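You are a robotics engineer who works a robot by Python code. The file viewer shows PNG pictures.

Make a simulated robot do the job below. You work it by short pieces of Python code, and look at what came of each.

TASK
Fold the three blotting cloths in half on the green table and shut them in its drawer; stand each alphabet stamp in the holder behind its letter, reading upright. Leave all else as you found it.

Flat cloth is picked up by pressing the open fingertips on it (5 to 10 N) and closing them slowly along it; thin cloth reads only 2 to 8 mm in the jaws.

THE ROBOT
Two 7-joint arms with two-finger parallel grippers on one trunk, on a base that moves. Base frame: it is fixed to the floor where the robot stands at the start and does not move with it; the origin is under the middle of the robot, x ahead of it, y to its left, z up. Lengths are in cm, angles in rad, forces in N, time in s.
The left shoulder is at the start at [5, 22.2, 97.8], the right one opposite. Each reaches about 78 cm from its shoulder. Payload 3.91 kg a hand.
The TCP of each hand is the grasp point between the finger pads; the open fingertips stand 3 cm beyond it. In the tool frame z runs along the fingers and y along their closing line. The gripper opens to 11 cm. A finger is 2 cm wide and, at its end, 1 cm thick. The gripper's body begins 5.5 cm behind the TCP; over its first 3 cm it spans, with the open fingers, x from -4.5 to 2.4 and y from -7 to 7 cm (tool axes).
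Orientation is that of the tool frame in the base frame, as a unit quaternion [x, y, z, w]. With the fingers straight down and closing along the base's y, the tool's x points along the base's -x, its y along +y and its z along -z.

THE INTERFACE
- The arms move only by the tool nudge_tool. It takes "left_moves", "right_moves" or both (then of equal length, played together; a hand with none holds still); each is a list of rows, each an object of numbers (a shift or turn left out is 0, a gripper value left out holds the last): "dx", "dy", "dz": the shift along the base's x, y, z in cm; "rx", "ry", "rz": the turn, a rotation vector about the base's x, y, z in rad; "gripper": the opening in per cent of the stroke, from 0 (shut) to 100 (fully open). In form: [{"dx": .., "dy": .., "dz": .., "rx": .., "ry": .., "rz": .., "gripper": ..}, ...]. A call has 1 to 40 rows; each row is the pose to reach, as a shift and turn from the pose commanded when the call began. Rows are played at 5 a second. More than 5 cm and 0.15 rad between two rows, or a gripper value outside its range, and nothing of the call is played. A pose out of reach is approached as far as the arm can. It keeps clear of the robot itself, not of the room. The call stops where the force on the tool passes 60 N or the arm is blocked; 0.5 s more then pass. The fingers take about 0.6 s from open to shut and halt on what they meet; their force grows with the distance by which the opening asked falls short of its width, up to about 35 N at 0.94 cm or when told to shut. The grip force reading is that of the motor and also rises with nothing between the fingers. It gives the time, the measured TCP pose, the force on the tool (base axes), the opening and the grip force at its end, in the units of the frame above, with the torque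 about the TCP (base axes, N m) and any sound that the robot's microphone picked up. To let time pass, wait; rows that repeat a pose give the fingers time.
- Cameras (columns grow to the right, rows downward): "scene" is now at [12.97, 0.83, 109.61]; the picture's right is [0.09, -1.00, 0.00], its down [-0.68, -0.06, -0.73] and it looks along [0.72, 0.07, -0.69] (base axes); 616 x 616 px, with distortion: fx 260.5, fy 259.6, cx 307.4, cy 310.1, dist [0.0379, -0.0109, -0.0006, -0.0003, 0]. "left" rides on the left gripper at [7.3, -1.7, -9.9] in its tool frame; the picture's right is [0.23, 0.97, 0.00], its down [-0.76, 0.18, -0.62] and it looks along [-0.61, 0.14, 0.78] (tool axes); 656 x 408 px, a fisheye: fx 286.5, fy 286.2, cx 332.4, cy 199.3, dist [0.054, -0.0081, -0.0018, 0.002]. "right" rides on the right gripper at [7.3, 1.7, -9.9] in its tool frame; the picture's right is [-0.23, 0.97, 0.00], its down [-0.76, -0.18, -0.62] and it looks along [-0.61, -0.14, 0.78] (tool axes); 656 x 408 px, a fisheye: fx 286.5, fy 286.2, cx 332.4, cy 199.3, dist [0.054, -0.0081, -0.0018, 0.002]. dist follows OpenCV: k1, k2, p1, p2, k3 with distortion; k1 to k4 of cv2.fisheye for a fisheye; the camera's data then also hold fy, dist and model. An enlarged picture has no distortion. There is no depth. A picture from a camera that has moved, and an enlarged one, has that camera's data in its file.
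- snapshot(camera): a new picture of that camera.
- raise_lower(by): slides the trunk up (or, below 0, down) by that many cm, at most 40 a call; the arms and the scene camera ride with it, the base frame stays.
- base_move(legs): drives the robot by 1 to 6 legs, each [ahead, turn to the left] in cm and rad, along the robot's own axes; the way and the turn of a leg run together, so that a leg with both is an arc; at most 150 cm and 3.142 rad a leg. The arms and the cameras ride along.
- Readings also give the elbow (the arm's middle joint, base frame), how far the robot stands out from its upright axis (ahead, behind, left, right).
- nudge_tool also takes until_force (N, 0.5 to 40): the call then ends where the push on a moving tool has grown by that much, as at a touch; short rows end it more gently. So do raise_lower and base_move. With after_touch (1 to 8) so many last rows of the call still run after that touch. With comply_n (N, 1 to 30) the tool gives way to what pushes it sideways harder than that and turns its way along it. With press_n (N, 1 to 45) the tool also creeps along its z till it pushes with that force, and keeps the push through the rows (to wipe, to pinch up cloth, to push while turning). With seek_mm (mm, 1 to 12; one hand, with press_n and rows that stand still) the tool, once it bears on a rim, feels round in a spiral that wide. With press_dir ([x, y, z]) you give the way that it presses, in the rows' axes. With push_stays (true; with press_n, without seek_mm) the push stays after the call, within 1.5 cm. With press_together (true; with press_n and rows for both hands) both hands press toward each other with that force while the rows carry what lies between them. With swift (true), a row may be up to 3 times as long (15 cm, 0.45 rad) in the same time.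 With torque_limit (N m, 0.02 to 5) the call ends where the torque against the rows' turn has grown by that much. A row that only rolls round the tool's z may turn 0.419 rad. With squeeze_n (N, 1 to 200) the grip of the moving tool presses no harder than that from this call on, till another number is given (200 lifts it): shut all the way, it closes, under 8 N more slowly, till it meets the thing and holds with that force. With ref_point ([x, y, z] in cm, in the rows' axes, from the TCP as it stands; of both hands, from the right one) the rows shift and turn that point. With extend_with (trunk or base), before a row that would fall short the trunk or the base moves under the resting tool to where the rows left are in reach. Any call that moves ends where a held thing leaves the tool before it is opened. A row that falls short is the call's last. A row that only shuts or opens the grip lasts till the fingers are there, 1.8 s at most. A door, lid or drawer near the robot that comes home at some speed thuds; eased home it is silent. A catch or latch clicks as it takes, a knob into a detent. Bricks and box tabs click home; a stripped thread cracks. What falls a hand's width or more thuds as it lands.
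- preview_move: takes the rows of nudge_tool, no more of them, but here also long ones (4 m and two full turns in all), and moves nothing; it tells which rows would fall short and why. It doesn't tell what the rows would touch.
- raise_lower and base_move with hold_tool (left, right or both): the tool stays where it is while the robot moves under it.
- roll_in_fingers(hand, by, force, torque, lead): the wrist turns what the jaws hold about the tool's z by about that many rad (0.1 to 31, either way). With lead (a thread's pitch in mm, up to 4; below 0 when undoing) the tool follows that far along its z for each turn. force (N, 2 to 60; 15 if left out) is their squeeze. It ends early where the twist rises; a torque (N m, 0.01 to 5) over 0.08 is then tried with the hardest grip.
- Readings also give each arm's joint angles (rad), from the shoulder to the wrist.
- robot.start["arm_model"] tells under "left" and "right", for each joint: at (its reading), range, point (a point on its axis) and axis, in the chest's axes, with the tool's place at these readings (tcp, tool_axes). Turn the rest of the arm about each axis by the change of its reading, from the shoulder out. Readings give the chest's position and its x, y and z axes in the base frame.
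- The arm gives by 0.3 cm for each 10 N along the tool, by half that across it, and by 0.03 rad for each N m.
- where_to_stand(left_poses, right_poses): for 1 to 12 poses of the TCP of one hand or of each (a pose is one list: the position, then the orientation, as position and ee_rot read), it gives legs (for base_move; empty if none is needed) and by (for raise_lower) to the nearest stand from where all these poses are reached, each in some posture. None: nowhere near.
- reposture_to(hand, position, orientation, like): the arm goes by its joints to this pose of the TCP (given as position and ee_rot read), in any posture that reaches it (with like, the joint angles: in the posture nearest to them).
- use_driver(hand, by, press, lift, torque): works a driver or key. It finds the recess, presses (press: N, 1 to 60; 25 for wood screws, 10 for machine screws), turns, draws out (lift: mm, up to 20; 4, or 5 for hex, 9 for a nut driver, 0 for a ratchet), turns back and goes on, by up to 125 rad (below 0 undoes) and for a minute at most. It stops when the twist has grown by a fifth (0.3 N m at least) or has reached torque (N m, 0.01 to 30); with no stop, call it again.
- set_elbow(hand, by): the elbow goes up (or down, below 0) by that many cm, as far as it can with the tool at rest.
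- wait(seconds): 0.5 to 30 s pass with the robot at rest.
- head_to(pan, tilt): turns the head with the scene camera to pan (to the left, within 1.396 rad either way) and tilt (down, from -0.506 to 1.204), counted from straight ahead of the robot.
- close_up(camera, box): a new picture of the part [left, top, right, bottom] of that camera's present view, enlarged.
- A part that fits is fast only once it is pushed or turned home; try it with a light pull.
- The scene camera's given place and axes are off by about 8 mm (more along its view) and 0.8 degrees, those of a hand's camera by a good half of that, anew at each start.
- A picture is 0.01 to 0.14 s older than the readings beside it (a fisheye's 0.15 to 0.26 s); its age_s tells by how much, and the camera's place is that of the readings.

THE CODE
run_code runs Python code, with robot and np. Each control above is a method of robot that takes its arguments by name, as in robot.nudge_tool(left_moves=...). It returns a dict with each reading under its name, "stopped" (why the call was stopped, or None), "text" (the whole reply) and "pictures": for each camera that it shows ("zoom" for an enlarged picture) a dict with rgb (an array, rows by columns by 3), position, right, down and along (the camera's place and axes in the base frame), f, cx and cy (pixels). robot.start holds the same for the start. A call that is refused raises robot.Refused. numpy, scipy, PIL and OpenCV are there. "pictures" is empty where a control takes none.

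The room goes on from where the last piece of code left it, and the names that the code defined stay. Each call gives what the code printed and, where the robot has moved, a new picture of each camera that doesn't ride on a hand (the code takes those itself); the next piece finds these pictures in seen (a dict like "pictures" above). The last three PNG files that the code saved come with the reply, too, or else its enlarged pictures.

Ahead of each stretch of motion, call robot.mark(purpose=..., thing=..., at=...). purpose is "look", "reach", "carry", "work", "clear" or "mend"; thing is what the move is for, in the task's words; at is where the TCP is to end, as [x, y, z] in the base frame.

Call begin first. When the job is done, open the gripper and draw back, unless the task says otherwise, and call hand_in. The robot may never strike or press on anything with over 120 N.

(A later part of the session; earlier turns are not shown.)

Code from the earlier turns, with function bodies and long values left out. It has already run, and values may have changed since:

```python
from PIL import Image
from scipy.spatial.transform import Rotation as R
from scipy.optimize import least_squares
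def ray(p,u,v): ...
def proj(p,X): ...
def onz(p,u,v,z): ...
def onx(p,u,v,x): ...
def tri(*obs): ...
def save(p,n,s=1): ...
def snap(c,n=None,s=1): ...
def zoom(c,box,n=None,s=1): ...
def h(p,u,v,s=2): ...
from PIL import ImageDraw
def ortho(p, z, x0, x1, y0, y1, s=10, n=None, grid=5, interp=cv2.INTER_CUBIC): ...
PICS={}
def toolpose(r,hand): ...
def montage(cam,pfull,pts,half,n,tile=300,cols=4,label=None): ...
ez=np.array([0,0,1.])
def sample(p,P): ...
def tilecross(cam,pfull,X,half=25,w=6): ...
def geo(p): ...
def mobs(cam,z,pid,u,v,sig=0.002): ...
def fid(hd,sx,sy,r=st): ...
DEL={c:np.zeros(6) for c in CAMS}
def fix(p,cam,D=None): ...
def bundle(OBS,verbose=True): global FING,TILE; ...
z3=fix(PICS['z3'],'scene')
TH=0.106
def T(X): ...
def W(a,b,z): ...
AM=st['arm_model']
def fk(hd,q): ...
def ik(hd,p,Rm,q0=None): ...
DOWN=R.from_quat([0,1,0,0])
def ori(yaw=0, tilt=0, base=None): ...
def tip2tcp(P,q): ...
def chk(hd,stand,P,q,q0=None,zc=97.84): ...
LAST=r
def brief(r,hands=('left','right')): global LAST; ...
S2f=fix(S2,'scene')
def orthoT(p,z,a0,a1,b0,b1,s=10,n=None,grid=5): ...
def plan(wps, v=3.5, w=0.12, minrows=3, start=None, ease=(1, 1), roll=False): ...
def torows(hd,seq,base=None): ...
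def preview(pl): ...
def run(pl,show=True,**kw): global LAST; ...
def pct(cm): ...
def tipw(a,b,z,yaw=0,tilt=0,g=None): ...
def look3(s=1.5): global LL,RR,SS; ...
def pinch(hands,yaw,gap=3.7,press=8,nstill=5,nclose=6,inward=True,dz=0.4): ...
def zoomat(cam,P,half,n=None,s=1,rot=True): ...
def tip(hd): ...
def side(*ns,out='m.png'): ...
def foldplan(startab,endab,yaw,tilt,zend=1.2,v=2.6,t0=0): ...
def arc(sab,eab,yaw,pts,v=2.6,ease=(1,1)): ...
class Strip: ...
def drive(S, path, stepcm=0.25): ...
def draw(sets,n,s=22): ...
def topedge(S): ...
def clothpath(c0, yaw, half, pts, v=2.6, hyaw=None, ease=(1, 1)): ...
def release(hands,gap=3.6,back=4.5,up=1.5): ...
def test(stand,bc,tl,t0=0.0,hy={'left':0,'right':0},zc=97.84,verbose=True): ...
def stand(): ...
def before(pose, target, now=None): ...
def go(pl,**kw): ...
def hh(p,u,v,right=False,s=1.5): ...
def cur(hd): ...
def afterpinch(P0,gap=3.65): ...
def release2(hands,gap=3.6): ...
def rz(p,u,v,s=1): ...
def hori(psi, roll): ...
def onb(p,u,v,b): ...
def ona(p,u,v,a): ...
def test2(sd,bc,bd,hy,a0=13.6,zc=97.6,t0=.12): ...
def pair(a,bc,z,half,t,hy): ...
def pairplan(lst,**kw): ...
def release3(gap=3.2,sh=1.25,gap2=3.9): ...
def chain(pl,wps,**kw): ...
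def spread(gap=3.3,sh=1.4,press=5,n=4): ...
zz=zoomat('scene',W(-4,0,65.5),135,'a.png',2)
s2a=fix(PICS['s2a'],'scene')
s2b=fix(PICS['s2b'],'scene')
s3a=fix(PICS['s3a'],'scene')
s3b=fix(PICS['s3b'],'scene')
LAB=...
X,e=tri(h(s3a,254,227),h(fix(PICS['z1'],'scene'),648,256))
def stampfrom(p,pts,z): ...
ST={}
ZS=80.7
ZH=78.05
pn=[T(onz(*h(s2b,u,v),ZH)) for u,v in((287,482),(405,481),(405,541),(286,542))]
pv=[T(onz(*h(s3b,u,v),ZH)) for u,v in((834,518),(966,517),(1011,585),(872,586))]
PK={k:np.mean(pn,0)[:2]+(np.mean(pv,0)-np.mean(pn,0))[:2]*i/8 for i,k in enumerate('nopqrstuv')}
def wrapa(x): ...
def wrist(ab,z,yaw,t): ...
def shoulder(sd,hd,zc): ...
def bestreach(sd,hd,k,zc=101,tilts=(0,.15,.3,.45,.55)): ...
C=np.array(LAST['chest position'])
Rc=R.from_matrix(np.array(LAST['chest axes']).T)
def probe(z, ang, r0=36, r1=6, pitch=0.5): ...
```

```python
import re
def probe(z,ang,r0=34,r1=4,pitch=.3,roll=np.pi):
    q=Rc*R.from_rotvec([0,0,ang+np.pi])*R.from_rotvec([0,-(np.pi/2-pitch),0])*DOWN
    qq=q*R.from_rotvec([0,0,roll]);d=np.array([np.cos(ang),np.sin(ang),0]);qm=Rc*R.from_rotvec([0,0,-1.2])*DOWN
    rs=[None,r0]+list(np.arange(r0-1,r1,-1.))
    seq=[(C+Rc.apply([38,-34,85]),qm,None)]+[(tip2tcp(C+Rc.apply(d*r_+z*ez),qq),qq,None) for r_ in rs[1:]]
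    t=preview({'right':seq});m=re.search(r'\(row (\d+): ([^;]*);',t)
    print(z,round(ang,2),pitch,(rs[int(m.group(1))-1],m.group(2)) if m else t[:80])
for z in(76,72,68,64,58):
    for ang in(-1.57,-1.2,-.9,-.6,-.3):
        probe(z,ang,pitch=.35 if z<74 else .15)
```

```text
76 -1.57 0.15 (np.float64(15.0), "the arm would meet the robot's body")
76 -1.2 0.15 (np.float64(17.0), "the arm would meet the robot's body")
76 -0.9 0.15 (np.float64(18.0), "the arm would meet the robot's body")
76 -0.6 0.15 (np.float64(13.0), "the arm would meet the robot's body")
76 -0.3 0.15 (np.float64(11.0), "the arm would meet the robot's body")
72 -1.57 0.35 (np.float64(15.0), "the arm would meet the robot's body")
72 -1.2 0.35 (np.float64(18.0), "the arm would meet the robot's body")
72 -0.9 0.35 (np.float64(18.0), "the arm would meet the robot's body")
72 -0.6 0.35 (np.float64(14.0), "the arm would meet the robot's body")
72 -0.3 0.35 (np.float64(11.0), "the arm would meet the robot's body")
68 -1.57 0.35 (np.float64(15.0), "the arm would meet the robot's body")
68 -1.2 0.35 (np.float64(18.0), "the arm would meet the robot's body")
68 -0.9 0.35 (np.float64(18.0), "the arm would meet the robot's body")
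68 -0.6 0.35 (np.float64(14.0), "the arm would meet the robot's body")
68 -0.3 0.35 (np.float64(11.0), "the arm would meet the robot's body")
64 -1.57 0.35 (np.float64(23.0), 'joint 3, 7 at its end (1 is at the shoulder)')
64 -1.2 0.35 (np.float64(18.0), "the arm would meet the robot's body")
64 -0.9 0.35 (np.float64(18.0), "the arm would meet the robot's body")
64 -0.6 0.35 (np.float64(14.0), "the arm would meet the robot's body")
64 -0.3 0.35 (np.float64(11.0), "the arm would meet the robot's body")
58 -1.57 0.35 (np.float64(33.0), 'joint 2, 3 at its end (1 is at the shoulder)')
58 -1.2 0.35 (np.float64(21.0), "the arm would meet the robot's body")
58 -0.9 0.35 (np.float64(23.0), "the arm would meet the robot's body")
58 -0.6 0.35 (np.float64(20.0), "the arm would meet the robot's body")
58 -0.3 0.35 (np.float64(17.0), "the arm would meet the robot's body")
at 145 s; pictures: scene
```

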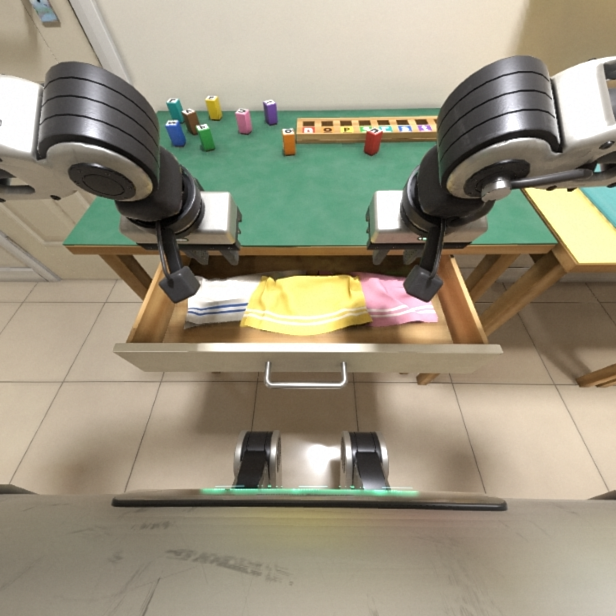

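```python
def gripw(ab,z,yaw,t,g=None,depth=1.0):
    # pose whose point `depth` cm behind the fingertips is at (ab,z)
    q=ori(yaw,t);return (W(ab[0],ab[1],z)-q.apply([0,0,3-depth]),q,g)
RG=np.array(AM['left']['range'])
def evalstamp(sd,k,m,t,zc):
    res=[];q0=np.array([1.6,.8,-1.6,1.2,1.6,-1.55,.3])
    yp=m*np.pi/2
    for ab,z,y in((ST[k][0],79.7,ST[k][1]+yp),(ST[k][0],84,ST[k][1]+yp),(PK[k],84,yp),(PK[k],80.4,yp)):
        P,q,_=gripw(ab,z,y,t)
        S=shoulder(sd,'left',zc);rad=np.arctan2(ab[1]-S[1],ab[0]-S[0]);q0=np.array([1.6,max(-.3,rad-sd[2]+.35),-1.6,.8,1.6,-1.55,np.clip(wrapa(y-rad+.35)+.1,-2.9,2.9)])
        qq,e,pts=chk('left',sd,P,q,q0,zc);res.append((qq,e))
    return res
sd=(-24.5,-16.5,-.75)
for k in 'nopqrstuv':
    for d,m,t in [x for x in sorted(bestreach(sd,'left',k,tilts=(0,.15,.3,.45,.55)),key=lambda x:(x[2],abs(x[1]))) if x[0]<57.2][:4]:
        res=evalstamp(sd,k,m,t,100.5)
        print(k,d,m,t,'err',round(max(e for _,e in res),2),'pick',res[0][0],'place',res[3][0])
```

```text
n 46.2 0 0 err 0.0 pick [ 1.61  1.38 -1.6   1.89  1.58 -1.57  0.45] place [ 1.62  1.55 -1.59  1.47  1.57 -1.6   0.68]
n 46.2 -1 0 err 0.0 pick [ 1.61  1.38 -1.6   1.89  1.58 -1.57 -1.12] place [ 1.62  1.55 -1.59  1.47  1.57 -1.6  -0.9 ]
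n 46.2 1 0 err 0.0 pick [ 1.61  1.38 -1.6   1.89  1.58 -1.57  2.02] place [ 1.62  1.55 -1.59  1.47  1.57 -1.6   2.25]
n 46.2 2 0 err 8.13 pick [ 2.28  1.2  -2.54  1.56  2.06 -1.35  2.97] place [ 1.62  1.55 -1.59  1.47  1.57 -1.6  -2.47]
o 46.1 0 0 err 0.0 pick [ 1.59  1.9  -1.58  1.92  1.57 -1.58  2.48] place [ 1.62  1.45 -1.59  1.48  1.57 -1.59  0.78]
o 46.1 -1 0 err 0.0 pick [ 1.59  1.9  -1.58  1.92  1.57 -1.58  0.91] place [ 1.62  1.45 -1.59  1.48  1.57 -1.59 -0.79]
o 46.1 1 0 err 0.0 pick [ 1.59  1.9  -1.58  1.92  1.57 -1.58 -2.23] place [ 1.62  1.45 -1.59  1.48  1.57 -1.59  2.35]
o 46.1 2 0 err 0.0 pick [ 1.59  1.9  -1.58  1.92  1.57 -1.58 -0.66] place [ 1.62  1.45 -1.59  1.48  1.57 -1.59 -2.36]
p 56.1 0 0.3 err 0.0 pick [ 1.62  1.66 -1.64  0.74  1.68 -1.27 -0.33] place [ 1.6   1.47 -1.6   1.77  1.31 -1.42  1.07]
p 53.9 0 0.45 err 0.0 pick [ 1.69  1.8  -1.71  0.95  1.68 -1.1  -0.27] place [ 1.58  1.53 -1.62  1.9   1.14 -1.35  1.18]
p 56.2 1 0.45 err 0.0 pick [ 1.59  1.46 -1.69  0.73  1.2  -1.46  1.49] place [ 1.66  1.09 -1.74  1.35  1.38 -1.87  2.54]
p 52.6 0 0.55 err 0.0 pick [ 1.74  1.88 -1.75  1.06  1.67 -0.99 -0.25] place [ 1.56  1.55 -1.64  1.98  1.02 -1.31  1.27]
q 47.2 0 0 err 0.0 pick [ 1.58  2.07 -1.57  1.43  1.57 -1.58 -2.56] place [ 1.62  1.22 -1.6   1.42  1.58 -1.58  0.94]
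q 47.2 -1 0 err 0.0 pick [ 1.58  2.07 -1.57  1.43  1.57 -1.58  2.15] place [ 1.62  1.22 -1.6   1.42  1.58 -1.58 -0.63]
q 47.2 1 0 err 0.0 pick [ 1.58  2.07 -1.57  1.43  1.57 -1.58 -0.99] place [ 1.62  1.22 -1.6   1.42  1.58 -1.58  2.51]
q 47.2 2 0 err 0.0 pick [ 1.58  2.07 -1.57  1.43  1.57 -1.58  0.58] place [ 1.62  1.22 -1.6   1.42  1.58 -1.58 -2.2 ]
r 57.0 0 0.55 err 0.0 pick [ 1.87  1.83 -1.79  0.63  1.79 -1.09 -0.63] place [ 1.55  1.26 -1.62  1.87  1.   -1.41  1.42]
s 53.0 0 0 err 0.0 pick [ 1.57  1.97 -1.56  1.03  1.57 -1.58  1.41] place [ 1.61  0.96 -1.61  1.24  1.59 -1.58  1.03]
s 53.0 -1 0 err 0.0 pick [ 1.57  1.97 -1.56  1.03  1.57 -1.58 -0.16] place [ 1.61  0.96 -1.61  1.24  1.59 -1.58 -0.54]
s 53.0 1 0 err 0.0 pick [ 1.79  1.97 -1.61  1.03  1.41 -1.67  2.97] place [ 1.61  0.96 -1.61  1.24  1.59 -1.58  2.61]
s 53.0 2 0 err 0.0 pick [ 1.57  1.97 -1.56  1.03  1.57 -1.58 -1.73] place [ 1.61  0.96 -1.61  1.24  1.59 -1.58 -2.11]
t 52.9 0 0 err 0.0 pick [ 1.6   1.51 -1.6   1.04  1.57 -1.58 -0.78] place [ 1.61  0.81 -1.61  1.11  1.6  -1.57  1.05]
t 52.9 -1 0 err 0.0 pick [ 1.6   1.51 -1.6   1.04  1.57 -1.58 -2.35] place [ 1.61  0.81 -1.61  1.11  1.6  -1.57 -0.52]
t 52.9 1 0 err 0.0 pick [ 1.6   1.51 -1.6   1.04  1.57 -1.58  0.79] place [ 1.61  0.81 -1.61  1.11  1.6  -1.57  2.62]
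t 52.9 2 0 err 0.0 pick [ 1.6   1.51 -1.6   1.04  1.57 -1.58  2.36] place [ 1.61  0.81 -1.61  1.11  1.6  -1.57 -2.09]
u 54.3 0 0 err 0.0 pick [ 1.6   1.75 -1.58  1.23  1.56 -1.58  1.53] place [ 1.6   0.64 -1.61  0.92  1.6  -1.57  1.03]
u 54.3 -1 0 err 0.0 pick [ 1.6   1.75 -1.58  1.23  1.56 -1.58 -0.04] place [ 1.6   0.64 -1.61  0.92  1.6  -1.57 -0.54]
u 54.3 1 0 err 0.73 pick [ 0.15  1.96 -0.78  1.23  2.18 -1.18  2.97] place [ 1.6   0.64 -1.61  0.92  1.6  -1.57  2.6 ]
u 54.3 2 0 err 0.0 pick [ 1.6   1.75 -1.58  1.23  1.56 -1.58 -1.61] place [ 1.6   0.64 -1.61  0.92  1.6  -1.57 -2.11]
v 56.9 0 0 err 0.0 pick [ 1.59  1.71 -1.57  0.71  1.55 -1.58 -2.61] place [ 1.6   0.44 -1.6   0.64  1.6  -1.58  0.96]
v 56.9 -1 0 err 0.0 pick [ 1.59  1.71 -1.57  0.71  1.55 -1.58  2.11] place [ 1.6   0.44 -1.6   0.64  1.6  -1.58 -0.62]
v 56.9 1 0 err 0.0 pick [ 1.59  1.71 -1.57  0.71  1.55 -1.58 -1.04] place [ 1.6   0.44 -1.6   0.64  1.6  -1.58  2.53]
v 56.9 2 0 err 0.0 pick [ 1.59  1.71 -1.57  0.71  1.55 -1.58  0.53] place [ 1.6   0.44 -1.6   0.64  1.6  -1.58 -2.19]
at 145 s; pictures: none, as the robot has not moved
```

```python
print('front',T(onz(*h(zz,616,862),72.62)))
SD=(-24.5,-16.5,-.75)
trav=before(tipw(22,-12,86,-.75,0,pct(3.9)),SD);print(T(trav[0]))
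pl=plan({'left':[tipw(-7,18,83,0,.3),tipw(-9,25,85,0,.15),trav],'right':[tipw(-15,-5,78.5,0,.25,pct(1.3)),tipw(-20,-.5,75.5,0,.17,0),tipw(-20.3,0,70.8,0,.17)]},v=3.2)
print(len(pl['left']),preview(pl))
for x in pl['right']: print(T(x[0]+x[1].apply([0,0,3])))
```

```text
front [-18.61  -0.15  72.62]
[-14.8   34.16  89.  ]
12 every row is in reach
[ -6.62 -12.45  78.98]
[ -8.38 -10.89  78.93]
[-10.73  -8.8   78.82]
[-13.09  -6.7   78.67]
[-15.43  -4.61  78.43]
[-17.67  -2.61  77.56]
[-19.56  -0.91  76.2 ]
[-20.08  -0.36  74.83]
[-20.21  -0.16  73.5 ]
[-20.28  -0.04  72.15]
[-20.3   -0.    71.14]
[-20.3   0.   70.8]
at 145 s; pictures: scene
```

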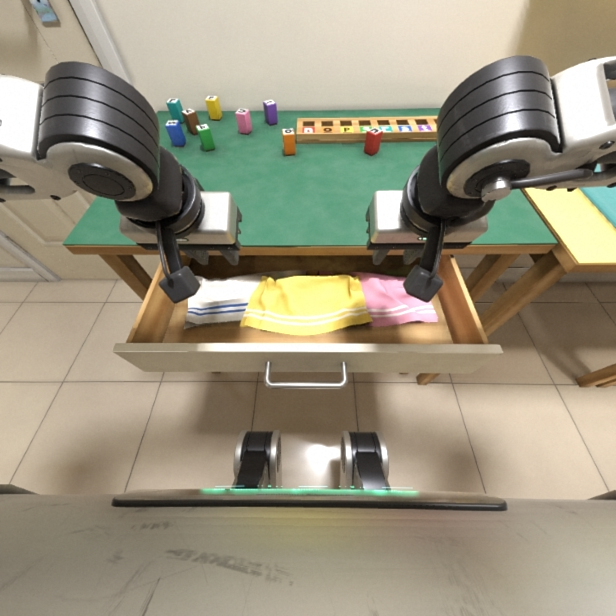

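```python
robot.mark(purpose='reach',thing='drawer',at=list(pl['right'][-1][0]))
r=go(pl)
pl=plan({'right':[tipw(-18.5,0,70.8,0,.2),tipw(-10,0,70.6,0,.58),tipw(-1.6,0,70.4,0,.92)]},v=1.7,ease=(1,1))
robot.mark(purpose='work',thing='drawer',at=list(tipw(0,0,70.4,0,.92)[0]))
r=go(pl)
pl={'right':[tipw(a,0,70.4,0,.92,0) for a in(-1.2,-.8,-.45,-.15,.1,.35,.6)]}
r=go(pl,until_force=8);look3()
zoomat('right',tip('right'),150,'m.png',1.3)
```

```text
t 147.4 stopped None
left tcpT [-14.8   34.19  89.  ] tipT [-14.8   34.19  86.  ] F [-0.2, 0.6, 0.6] gap 3.74 gf 0.1 q [ 1.82  1.48 -1.42  2.17  1.82 -1.89  0.73]
right tcpT [-20.79   0.01  73.74] tipT [-20.27   0.01  70.79] F [2.4, 0.1, -0.2] gap 0.0 gf 27.4 q [ 1.6   0.14 -1.77  2.25 -1.83  1.49 -1.  ]
chestT [-45.76  -0.83  97.11] phi -0.0 [16.61, 0.82, 0.107]
t 150.2 stopped None
right tcpT [-4.   -0.   72.27] tipT [-1.63 -0.01 70.43] F [0.1, -1.6, -2.7] gap 0.0 gf 27.1 q [ 1.66  0.07 -2.12  2.03 -2.56  1.54 -0.92]
chestT [-45.77  -0.82  97.1 ] phi -0.0 [16.61, 0.82, 0.107]
t 152.1 stopped stopped in row 7 (right hand): the force on the tool changed by as much as was asked; the commanded pose now lies on the row's line, as far along as the tool got
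right tcpT [-2.52 -0.01 72.24] tipT [-0.14 -0.   70.42] F [1.0, -1.1, -4.0] gap 0.0 gf 27.3 q [ 1.66  0.08 -2.13  1.99 -2.57  1.49 -0.94]
chestT [-45.76  -0.83  97.1 ] phi -0.0 [16.62, 0.82, 0.107]
at 152 s; pictures: scene, h.png, m.png
```

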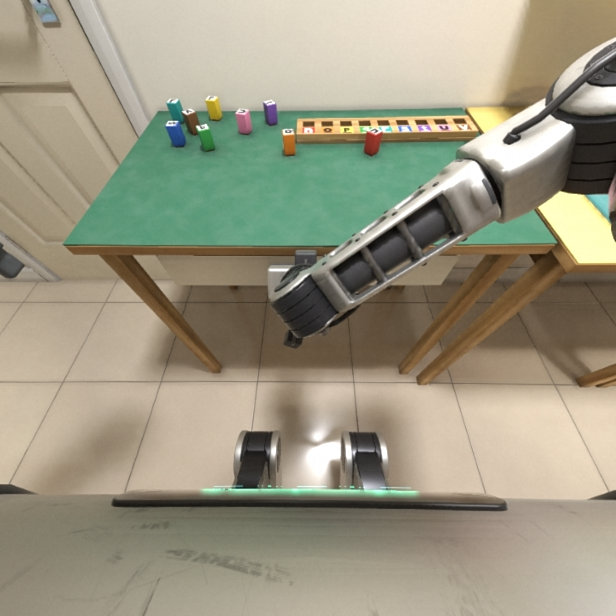

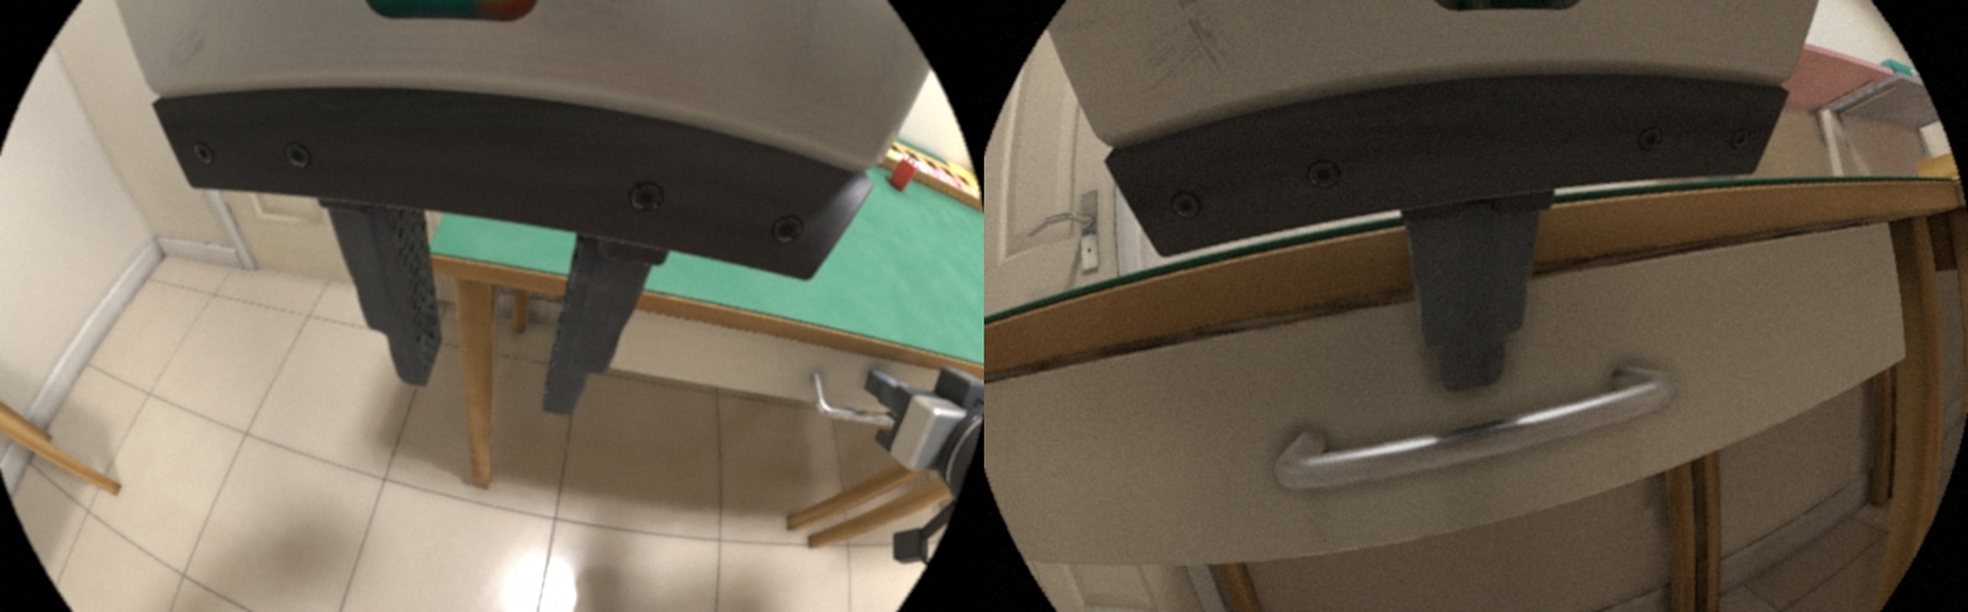

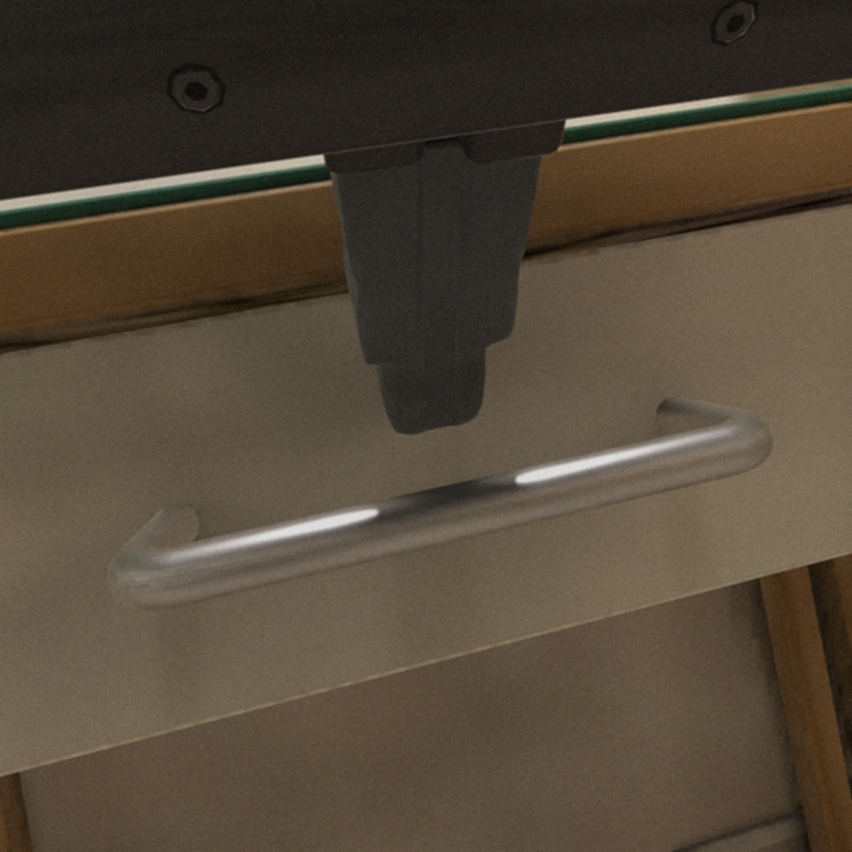

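```python
PICS['s4a']=zoom('scene',[155,85,300,165]);PICS['s4b']=zoom('scene',[280,105,390,165]);PICS['s4c']=zoom('scene',[380,100,485,150])
p,q=cur('right');f=q.apply([0,0,1])
park=(np.array(LAST['chest position'])*[1,1,0]+R.from_rotvec([0,0,TH]).apply([33,-28,89]),ori(0,0),100)
pl=plan({'right':[(p-4*f,q,None),tipw(-8,-12,80,0,.55,50),park]},v=3.6)
robot.mark(purpose='clear',thing='drawer',at=list(park[0]))
r=go(pl)
SS=fix(snap('scene'),'scene');zd=zoomat('scene',W(-1,0,68.6),55,'a.png',1.2)
for b in(-4,4): print(proj(zd,W(-2.93,b,68.6))*1.2)
def endof(s,legs):
    a,b,f=s
    for L,t in legs:
        ch=L*(np.sinc(t/2/np.pi));a+=ch*np.cos(f+t/2);b+=ch*np.sin(f+t/2);f+=t
    return np.array([a,b,f])
s0=stand();sol=least_squares(lambda x:(endof(s0,[[3,x[0]],[x[1],x[2]]])-SD)*[1,1,20],[-.55,23.6,-.2]).x
legs=[[3,float(sol[0])],[float(sol[1]),float(sol[2])]];print(legs)
```

```text
t 155.1 stopped None
right tcpT [-12.75 -28.76  89.  ] tipT [-12.73 -28.77  86.  ] F [1.1, 1.9, -2.3] gap 11.0 gf 0.0 q [ 2.15  1.24 -1.81  2.19 -1.24  1.72 -2.2 ]
chestT [-45.76  -0.83  97.1 ] phi -0.0 [16.61, 0.82, 0.107]
[[513.58 422.95]]
[[234.61 423.12]]
[[3, -0.6022097602936597], [23.661643641050194, -0.1476878532980476]]
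at 155 s; pictures: scene, a.png
```

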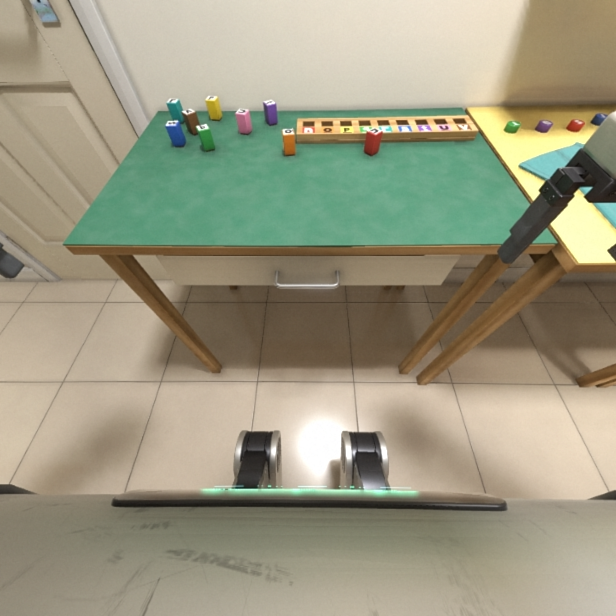

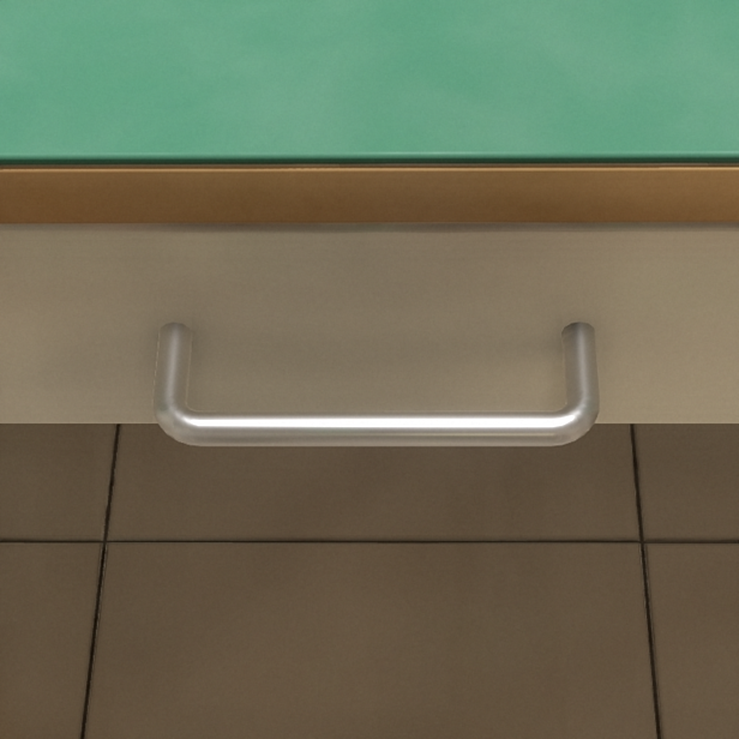

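```python
print('now',T(onz(*h(zd,370,429,1.2),68.6)),T(onz(*h(zd,30,423.5,1.2),64.12)),T(onz(*h(zd,370,164,1.2),76.0)))
print('S2',T(onz(*h(S2f,608,706),68.6)),T(onz(*h(S2f,500,689),64.12)),T(onz(*h(S2f,608,627),76)))
print('z3',T(onz(*h(z3,600,972),68.6)),T(onz(*h(z3,200,1000),64.12)),T(onz(*h(z3,600,684),76)))
```

```text
now [-3.14  0.11 68.6 ] [ 0.6  11.12 64.12] [-0.24  0.02 76.  ]
S2 [-3.1  -0.09 68.6 ] [ 0.55 10.29 64.12] [ 0.05 -0.21 76.  ]
z3 [-3.21 -0.12 68.6 ] [ 0.62 11.87 64.12] [-0.18 -0.2  76.  ]
at 155 s; pictures: none, as the robot has not moved
```

```python
robot.mark(purpose='reach',thing='alphabet stamp n',at=list(W(22,-12,89)))
r=robot.base_move(legs=legs);brief(r)
r=robot.head_to(pan=.85,tilt=.7);LAST=r
look3()
```

```text
t 158.7 stopped None
left tcpT [ 21.95 -11.78  88.97] tipT [ 21.94 -11.77  85.97] F [-0.6, 0.9, 0.4] gap 3.74 gf 0.0 q [ 1.82  1.48 -1.42  2.17  1.83 -1.89  0.73]
right tcpT [-19.33 -59.32  88.92] tipT [-19.32 -59.35  85.92] F [-0.4, -1.2, -1.1] gap 11.0 gf 0.0 q [ 2.15  1.25 -1.8   2.19 -1.25  1.72 -2.2 ]
chestT [-24.54 -16.39  97.1 ] phi -0.747 [39.3, -12.99, -0.642]
at 160 s; pictures: scene, h.png
```

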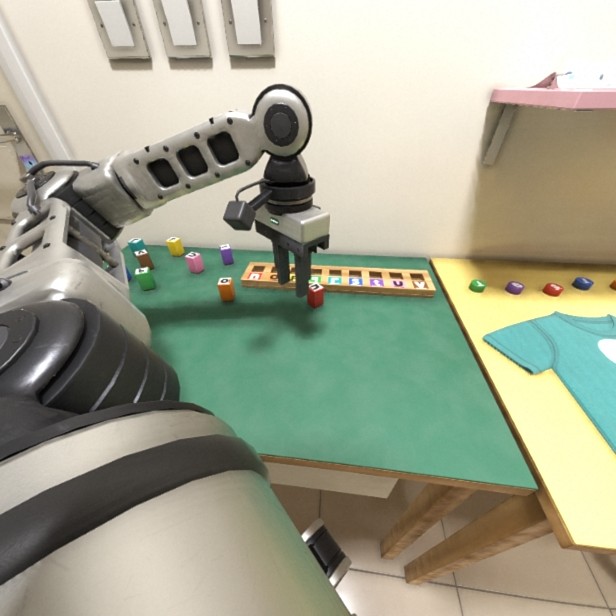

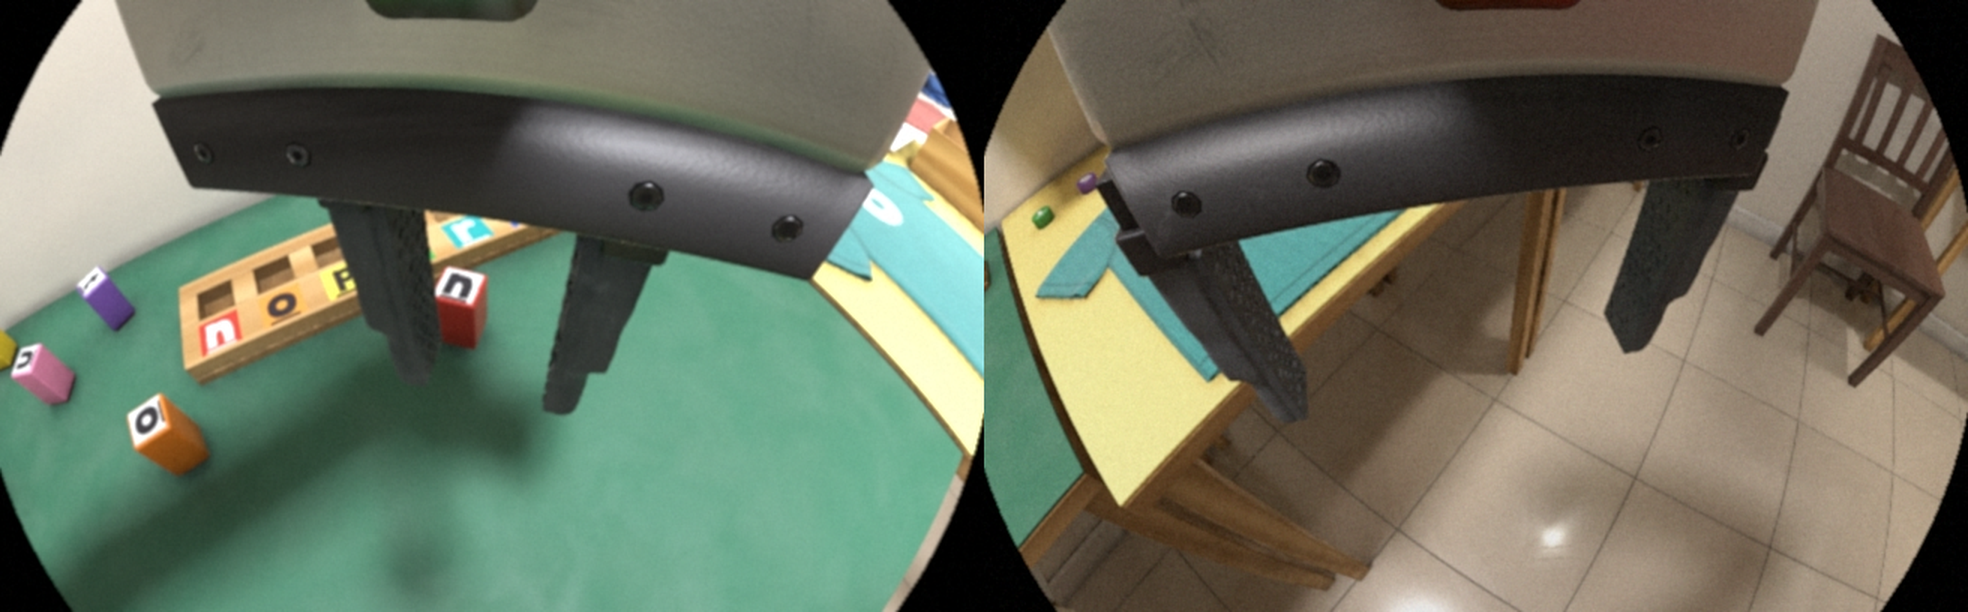

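```python
from scipy.ndimage import gaussian_filter1d
def sqpts(c,yaw,w,hh_,z):
    u=np.array([np.cos(yaw),np.sin(yaw)]);rt=np.array([np.sin(yaw),-np.cos(yaw)])
    return np.array([W(*(np.array(c)+sx*rt*w/2+sy*u*hh_/2),z) for sx,sy in((-1,-1),(1,-1),(1,1),(-1,1))])
def findquad(p,Q,mode,rng=(.3,.12),blur=2.0):
    Q=Q.copy();info=None
    for rg in rng:
        lines=[];info=[];cen=Q.mean(0)
        for i in range(4):
            A,B=Q[i],Q[(i+1)%4];t=(B-A)/np.linalg.norm(B-A);n=np.cross(t,ez);n*=np.sign(n@((A+B)/2-cen))
            s=np.linspace(.1,.9,33);d=np.arange(-rg-.08,rg+.0801,.01)
            im=sample(p,A+s[:,None,None]*(B-A)+d[None,:,None]*n).astype(float)
            if mode=='label':
                mx=im.max(2);ch=(mx-im.min(2))/(mx+60)
                f=gaussian_filter1d(ch,blur,axis=1,order=1)*300+np.maximum(0,-gaussian_filter1d(im.min(2),blur,axis=1,order=1))*.5
            elif mode=='pocket': f=gaussian_filter1d(im.mean(2),blur,axis=1,order=1)
            else: f=np.linalg.norm(gaussian_filter1d(im,blur,axis=1,order=1),axis=2)
            f=f[:,8:-8];dd=d[8:-8];best=(-1e9,0,0)
            for sl in np.arange(-.3,.301,.01):
                sh=sl*(s-.5);g=np.mean([np.interp(dd+x,dd,row,left=0,right=0) for x,row in zip(sh,f)],0);k=g.argmax()
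                if g[k]>best[0]:
                    o=dd[k]
                    if 0<k<len(g)-1: o+=.01*.5*(g[k-1]-g[k+1])/(g[k-1]-2*g[k]+g[k+1]-1e-9)
                    best=(g[k],o,sl)
            lines.append((A+n*(best[1]-best[2]/2),B+n*(best[1]+best[2]/2)));info.append(round(best[0],1))
        Qn=[]
        for i in range(4):
            (A,B),(C_,D)=lines[i-1],lines[i];k=np.linalg.lstsq(np.stack([(B-A)[:2],-(D-C_)[:2]],1),(C_-A)[:2],rcond=None)[0];Qn.append(A+k[0]*(B-A))
        Q=np.array(Qn)
    return Q,info
def rawzoom(cam,P,halfcm):
    pf={'scene':SS,'left':LL,'right':RR}[cam];u,v=proj(pf,P)[0];H,Wd=pf['rgb'].shape[:2]
    half=max(halfcm/np.linalg.norm(P-pf['position'])*pf['f'],25)
    if not(5<u<Wd-5 and 5<v<H-5): return None
    return zoom(cam,[max(0,u-half),max(0,v-half),min(Wd,u+half),min(H,v+half)])
def tilepic(p,Q,txt,size=260,flip=False):
    uv=proj(p,Q);c=uv.mean(0);r_=max(np.abs(uv-c).max()*1.7,20)
    I=Image.fromarray(p['rgb']).transform((size,size),Image.EXTENT,(c[0]+.5-r_,c[1]+.5-r_,c[0]+.5+r_,c[1]+.5+r_),Image.BICUBIC);d=ImageDraw.Draw(I)
    for k,x in enumerate((uv-c+r_)*size/2/r_): d.ellipse([x[0]-2,x[1]-2,x[0]+2,x[1]+2],outline=(0,255,255) if k==0 else (255,0,255))
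    if flip: I=I.rotate(180)
    ImageDraw.Draw(I).text((3,3),txt,fill=(255,255,0));return I
def sheet(tiles,n='m.png',cols=5):
    sz=tiles[0].width;M=Image.new('RGB',(min(cols,len(tiles))*sz,((len(tiles)+cols-1)//cols)*sz))
    for i,I in enumerate(tiles): M.paste(I,((i%cols)*sz,(i//cols)*sz))
    M.save(n)
def quadinfo(Q):
    P=T(Q)[:,:2];up=(P[2]+P[3]-P[0]-P[1])/2;rt=(P[1]+P[2]-P[0]-P[3])/2
    return P.mean(0),np.arctan2(up[1]+rt[0],up[0]-rt[1]),np.linalg.norm(rt),np.linalg.norm(up)
def pred(name):
    kind,k=name[0],name[1]
    if kind=='S': return sqpts(ST[k][0],ST[k][1],2.2,2.2,ZS),'label'
    if kind=='P': return sqpts(PK[k],0,2.78,2.78,ZH),'pocket'
QOBS=[]
def meas(cam,name,raw=None,tag=''):
    Q,mode=pred(name)
    if raw is None: raw=rawzoom(cam,Q.mean(0),3.5)
    if raw is None: print(name,'not in view');return None
    p=fix(raw,cam);Q2,info=findquad(p,Q,mode);c,y,w,h_=quadinfo(Q2)
    print(cam,tag,name,c,round(np.degrees(y),1),round(w,2),round(h_,2),info)
    return dict(cam=cam,geo=geo(raw),name=name,uv=proj(p,Q2),tile=tilepic(p,Q2,'%s %s%s'%(name,cam,tag),flip=cam!='scene'),c=c,yaw=y,w=w,h=h_)
M=[]
for nm in('Sn','So','St','Su','Pn','Po','Pp'): M.append(meas('left',nm))
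for nm in('Sn','So','St','Su','Sp','Sr','Sv','Sq','Pn','Pr','Ps','Pt','Pu','Pv'): M.append(meas('scene',nm))
M=[m for m in M if m];sheet([m['tile'] for m in M],cols=6)
```

```text
left  Sn [ 30.32 -14.7 ] -46.9 2.19 2.19 [np.float64(21.9), np.float64(40.9), np.float64(34.9), np.float64(38.5)]
left  So [30.52  4.17] 99.4 2.2 2.21 [np.float64(25.2), np.float64(19.9), np.float64(40.3), np.float64(34.7)]
left  St [45.47  9.56] -60.2 2.22 2.21 [np.float64(19.1), np.float64(21.0), np.float64(28.0), np.float64(6.4)]
left  Su [40.62 15.8 ] 73.5 2.29 2.06 [np.float64(12.2), np.float64(16.5), np.float64(19.2), np.float64(7.2)]
left  Pn [40.12 -0.15] 0.0 2.86 2.83 [np.float64(12.5), np.float64(14.1), np.float64(6.2), np.float64(10.1)]
left  Po [40.13 -4.76] 0.2 2.87 2.89 [np.float64(13.1), np.float64(13.5), np.float64(6.8), np.float64(11.2)]
left  Pp [40.14 -9.4 ] -2.2 2.95 2.9 [np.float64(8.5), np.float64(0.1), np.float64(5.5), np.float64(12.6)]
scene  Sn [ 30.28 -14.8 ] -46.7 2.21 2.21 [np.float64(15.9), np.float64(33.1), np.float64(29.5), np.float64(23.3)]
scene  So [30.46  4.1 ] 99.4 2.22 2.21 [np.float64(20.8), np.float64(12.9), np.float64(34.4), np.float64(27.7)]
scene  St [45.47  9.54] -60.2 2.23 2.22 [np.float64(14.6), np.float64(15.2), np.float64(24.6), np.float64(5.5)]
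scene  Su [40.59 15.81] 73.8 2.26 2.07 [np.float64(10.9), np.float64(15.3), np.float64(15.8), np.float64(9.0)]
scene  Sp [48.26 24.59] -8.8 2.22 2.06 [np.float64(9.4), np.float64(16.7), np.float64(6.4), np.float64(7.3)]
scene  Sr [46.37 33.97] -5.4 2.22 2.26 [np.float64(10.5), np.float64(18.7), np.float64(5.8), np.float64(6.6)]
scene  Sv [40.38 28.54] -134.2 2.21 2.25 [np.float64(11.4), np.float64(29.2), np.float64(15.8), np.float64(28.5)]
scene  Sq [32.5  23.41] -152.2 2.2 2.25 [np.float64(10.4), np.float64(28.4), np.float64(17.9), np.float64(28.4)]
scene  Pn [40.16 -0.19] -0.0 2.85 2.81 [np.float64(10.3), np.float64(15.6), np.float64(5.5), np.float64(9.1)]
scene  Pr [ 40.21 -18.6 ] 0.1 2.88 2.87 [np.float64(9.4), np.float64(10.2), np.float64(7.2), np.float64(10.6)]
scene  Ps [ 40.2 -23.2] 0.2 2.87 2.86 [np.float64(8.5), np.float64(11.6), np.float64(6.5), np.float64(13.3)]
scene  Pt [ 40.19 -27.8 ] 0.3 2.87 2.84 [np.float64(8.4), np.float64(9.0), np.float64(6.2), np.float64(19.5)]
scene  Pu [ 40.21 -32.4 ] 0.2 2.86 2.86 [np.float64(8.3), np.float64(9.2), np.float64(6.1), np.float64(14.8)]
scene  Pv [ 40.2 -37. ] -0.0 2.86 2.82 [np.float64(7.6), np.float64(9.9), np.float64(5.6), np.float64(16.4)]
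at 160 s; pictures: m.png
```

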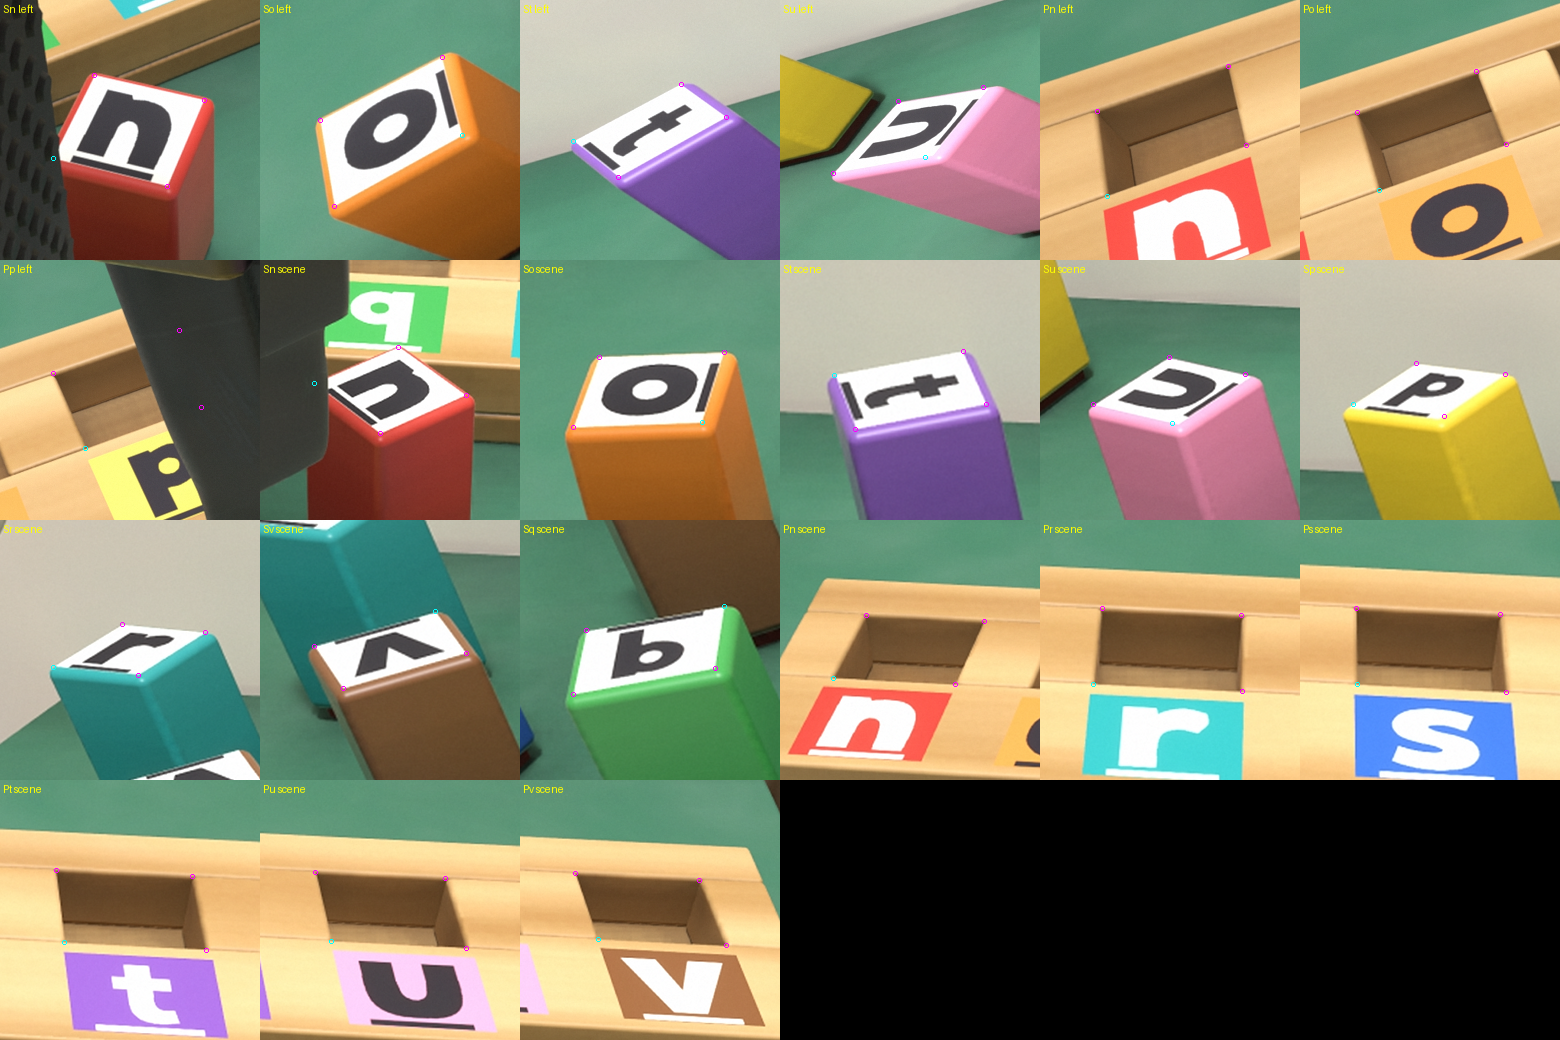

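```python
import inspect
d=np.radians
ST.update({'n':(np.array([30.32,-14.70]),d(-46.9)),'o':(np.array([30.52,4.17]),d(99.4)),'t':(np.array([45.47,9.56]),d(-60.2)),'u':(np.array([40.58,15.75]),d(74)),'p':(np.array([48.2,24.6]),d(-8.8)),'r':(np.array([46.37,33.97]),d(-5.4)),'v':(np.array([40.38,28.54]),d(-134.2)),'q':(np.array([32.5,23.41]),d(-152.2)),'s':(np.array([34.4,30.9]),d(91.5))})
for k,v in dict(n=(40.14,-.17),o=(40.14,-4.77),p=(40.15,-9.38),q=(40.17,-13.99),r=(40.18,-18.6),s=(40.19,-23.2),t=(40.19,-27.8),u=(40.2,-32.4),v=(40.2,-37.0)).items(): PK[k]=np.array(v)
look3()
Image.fromarray(SS['rgb']).resize((1232,1232),Image.LANCZOS).save('s.png')
z=zoomat('scene',W(38,-12,78),100,'z.png',2)
print(DEL)
```

```text
{'scene': array([ 0.13, -0.78, -1.12,  0.  , -0.02, -0.  ]), 'left': array([ 0.09,  0.02,  0.32,  0.01, -0.  ,  0.  ]), 'right': array([-0.02, -0.43,  0.09, -0.  ,  0.  , -0.  ])}
at 160 s; pictures: h.png, s.png, z.png
```

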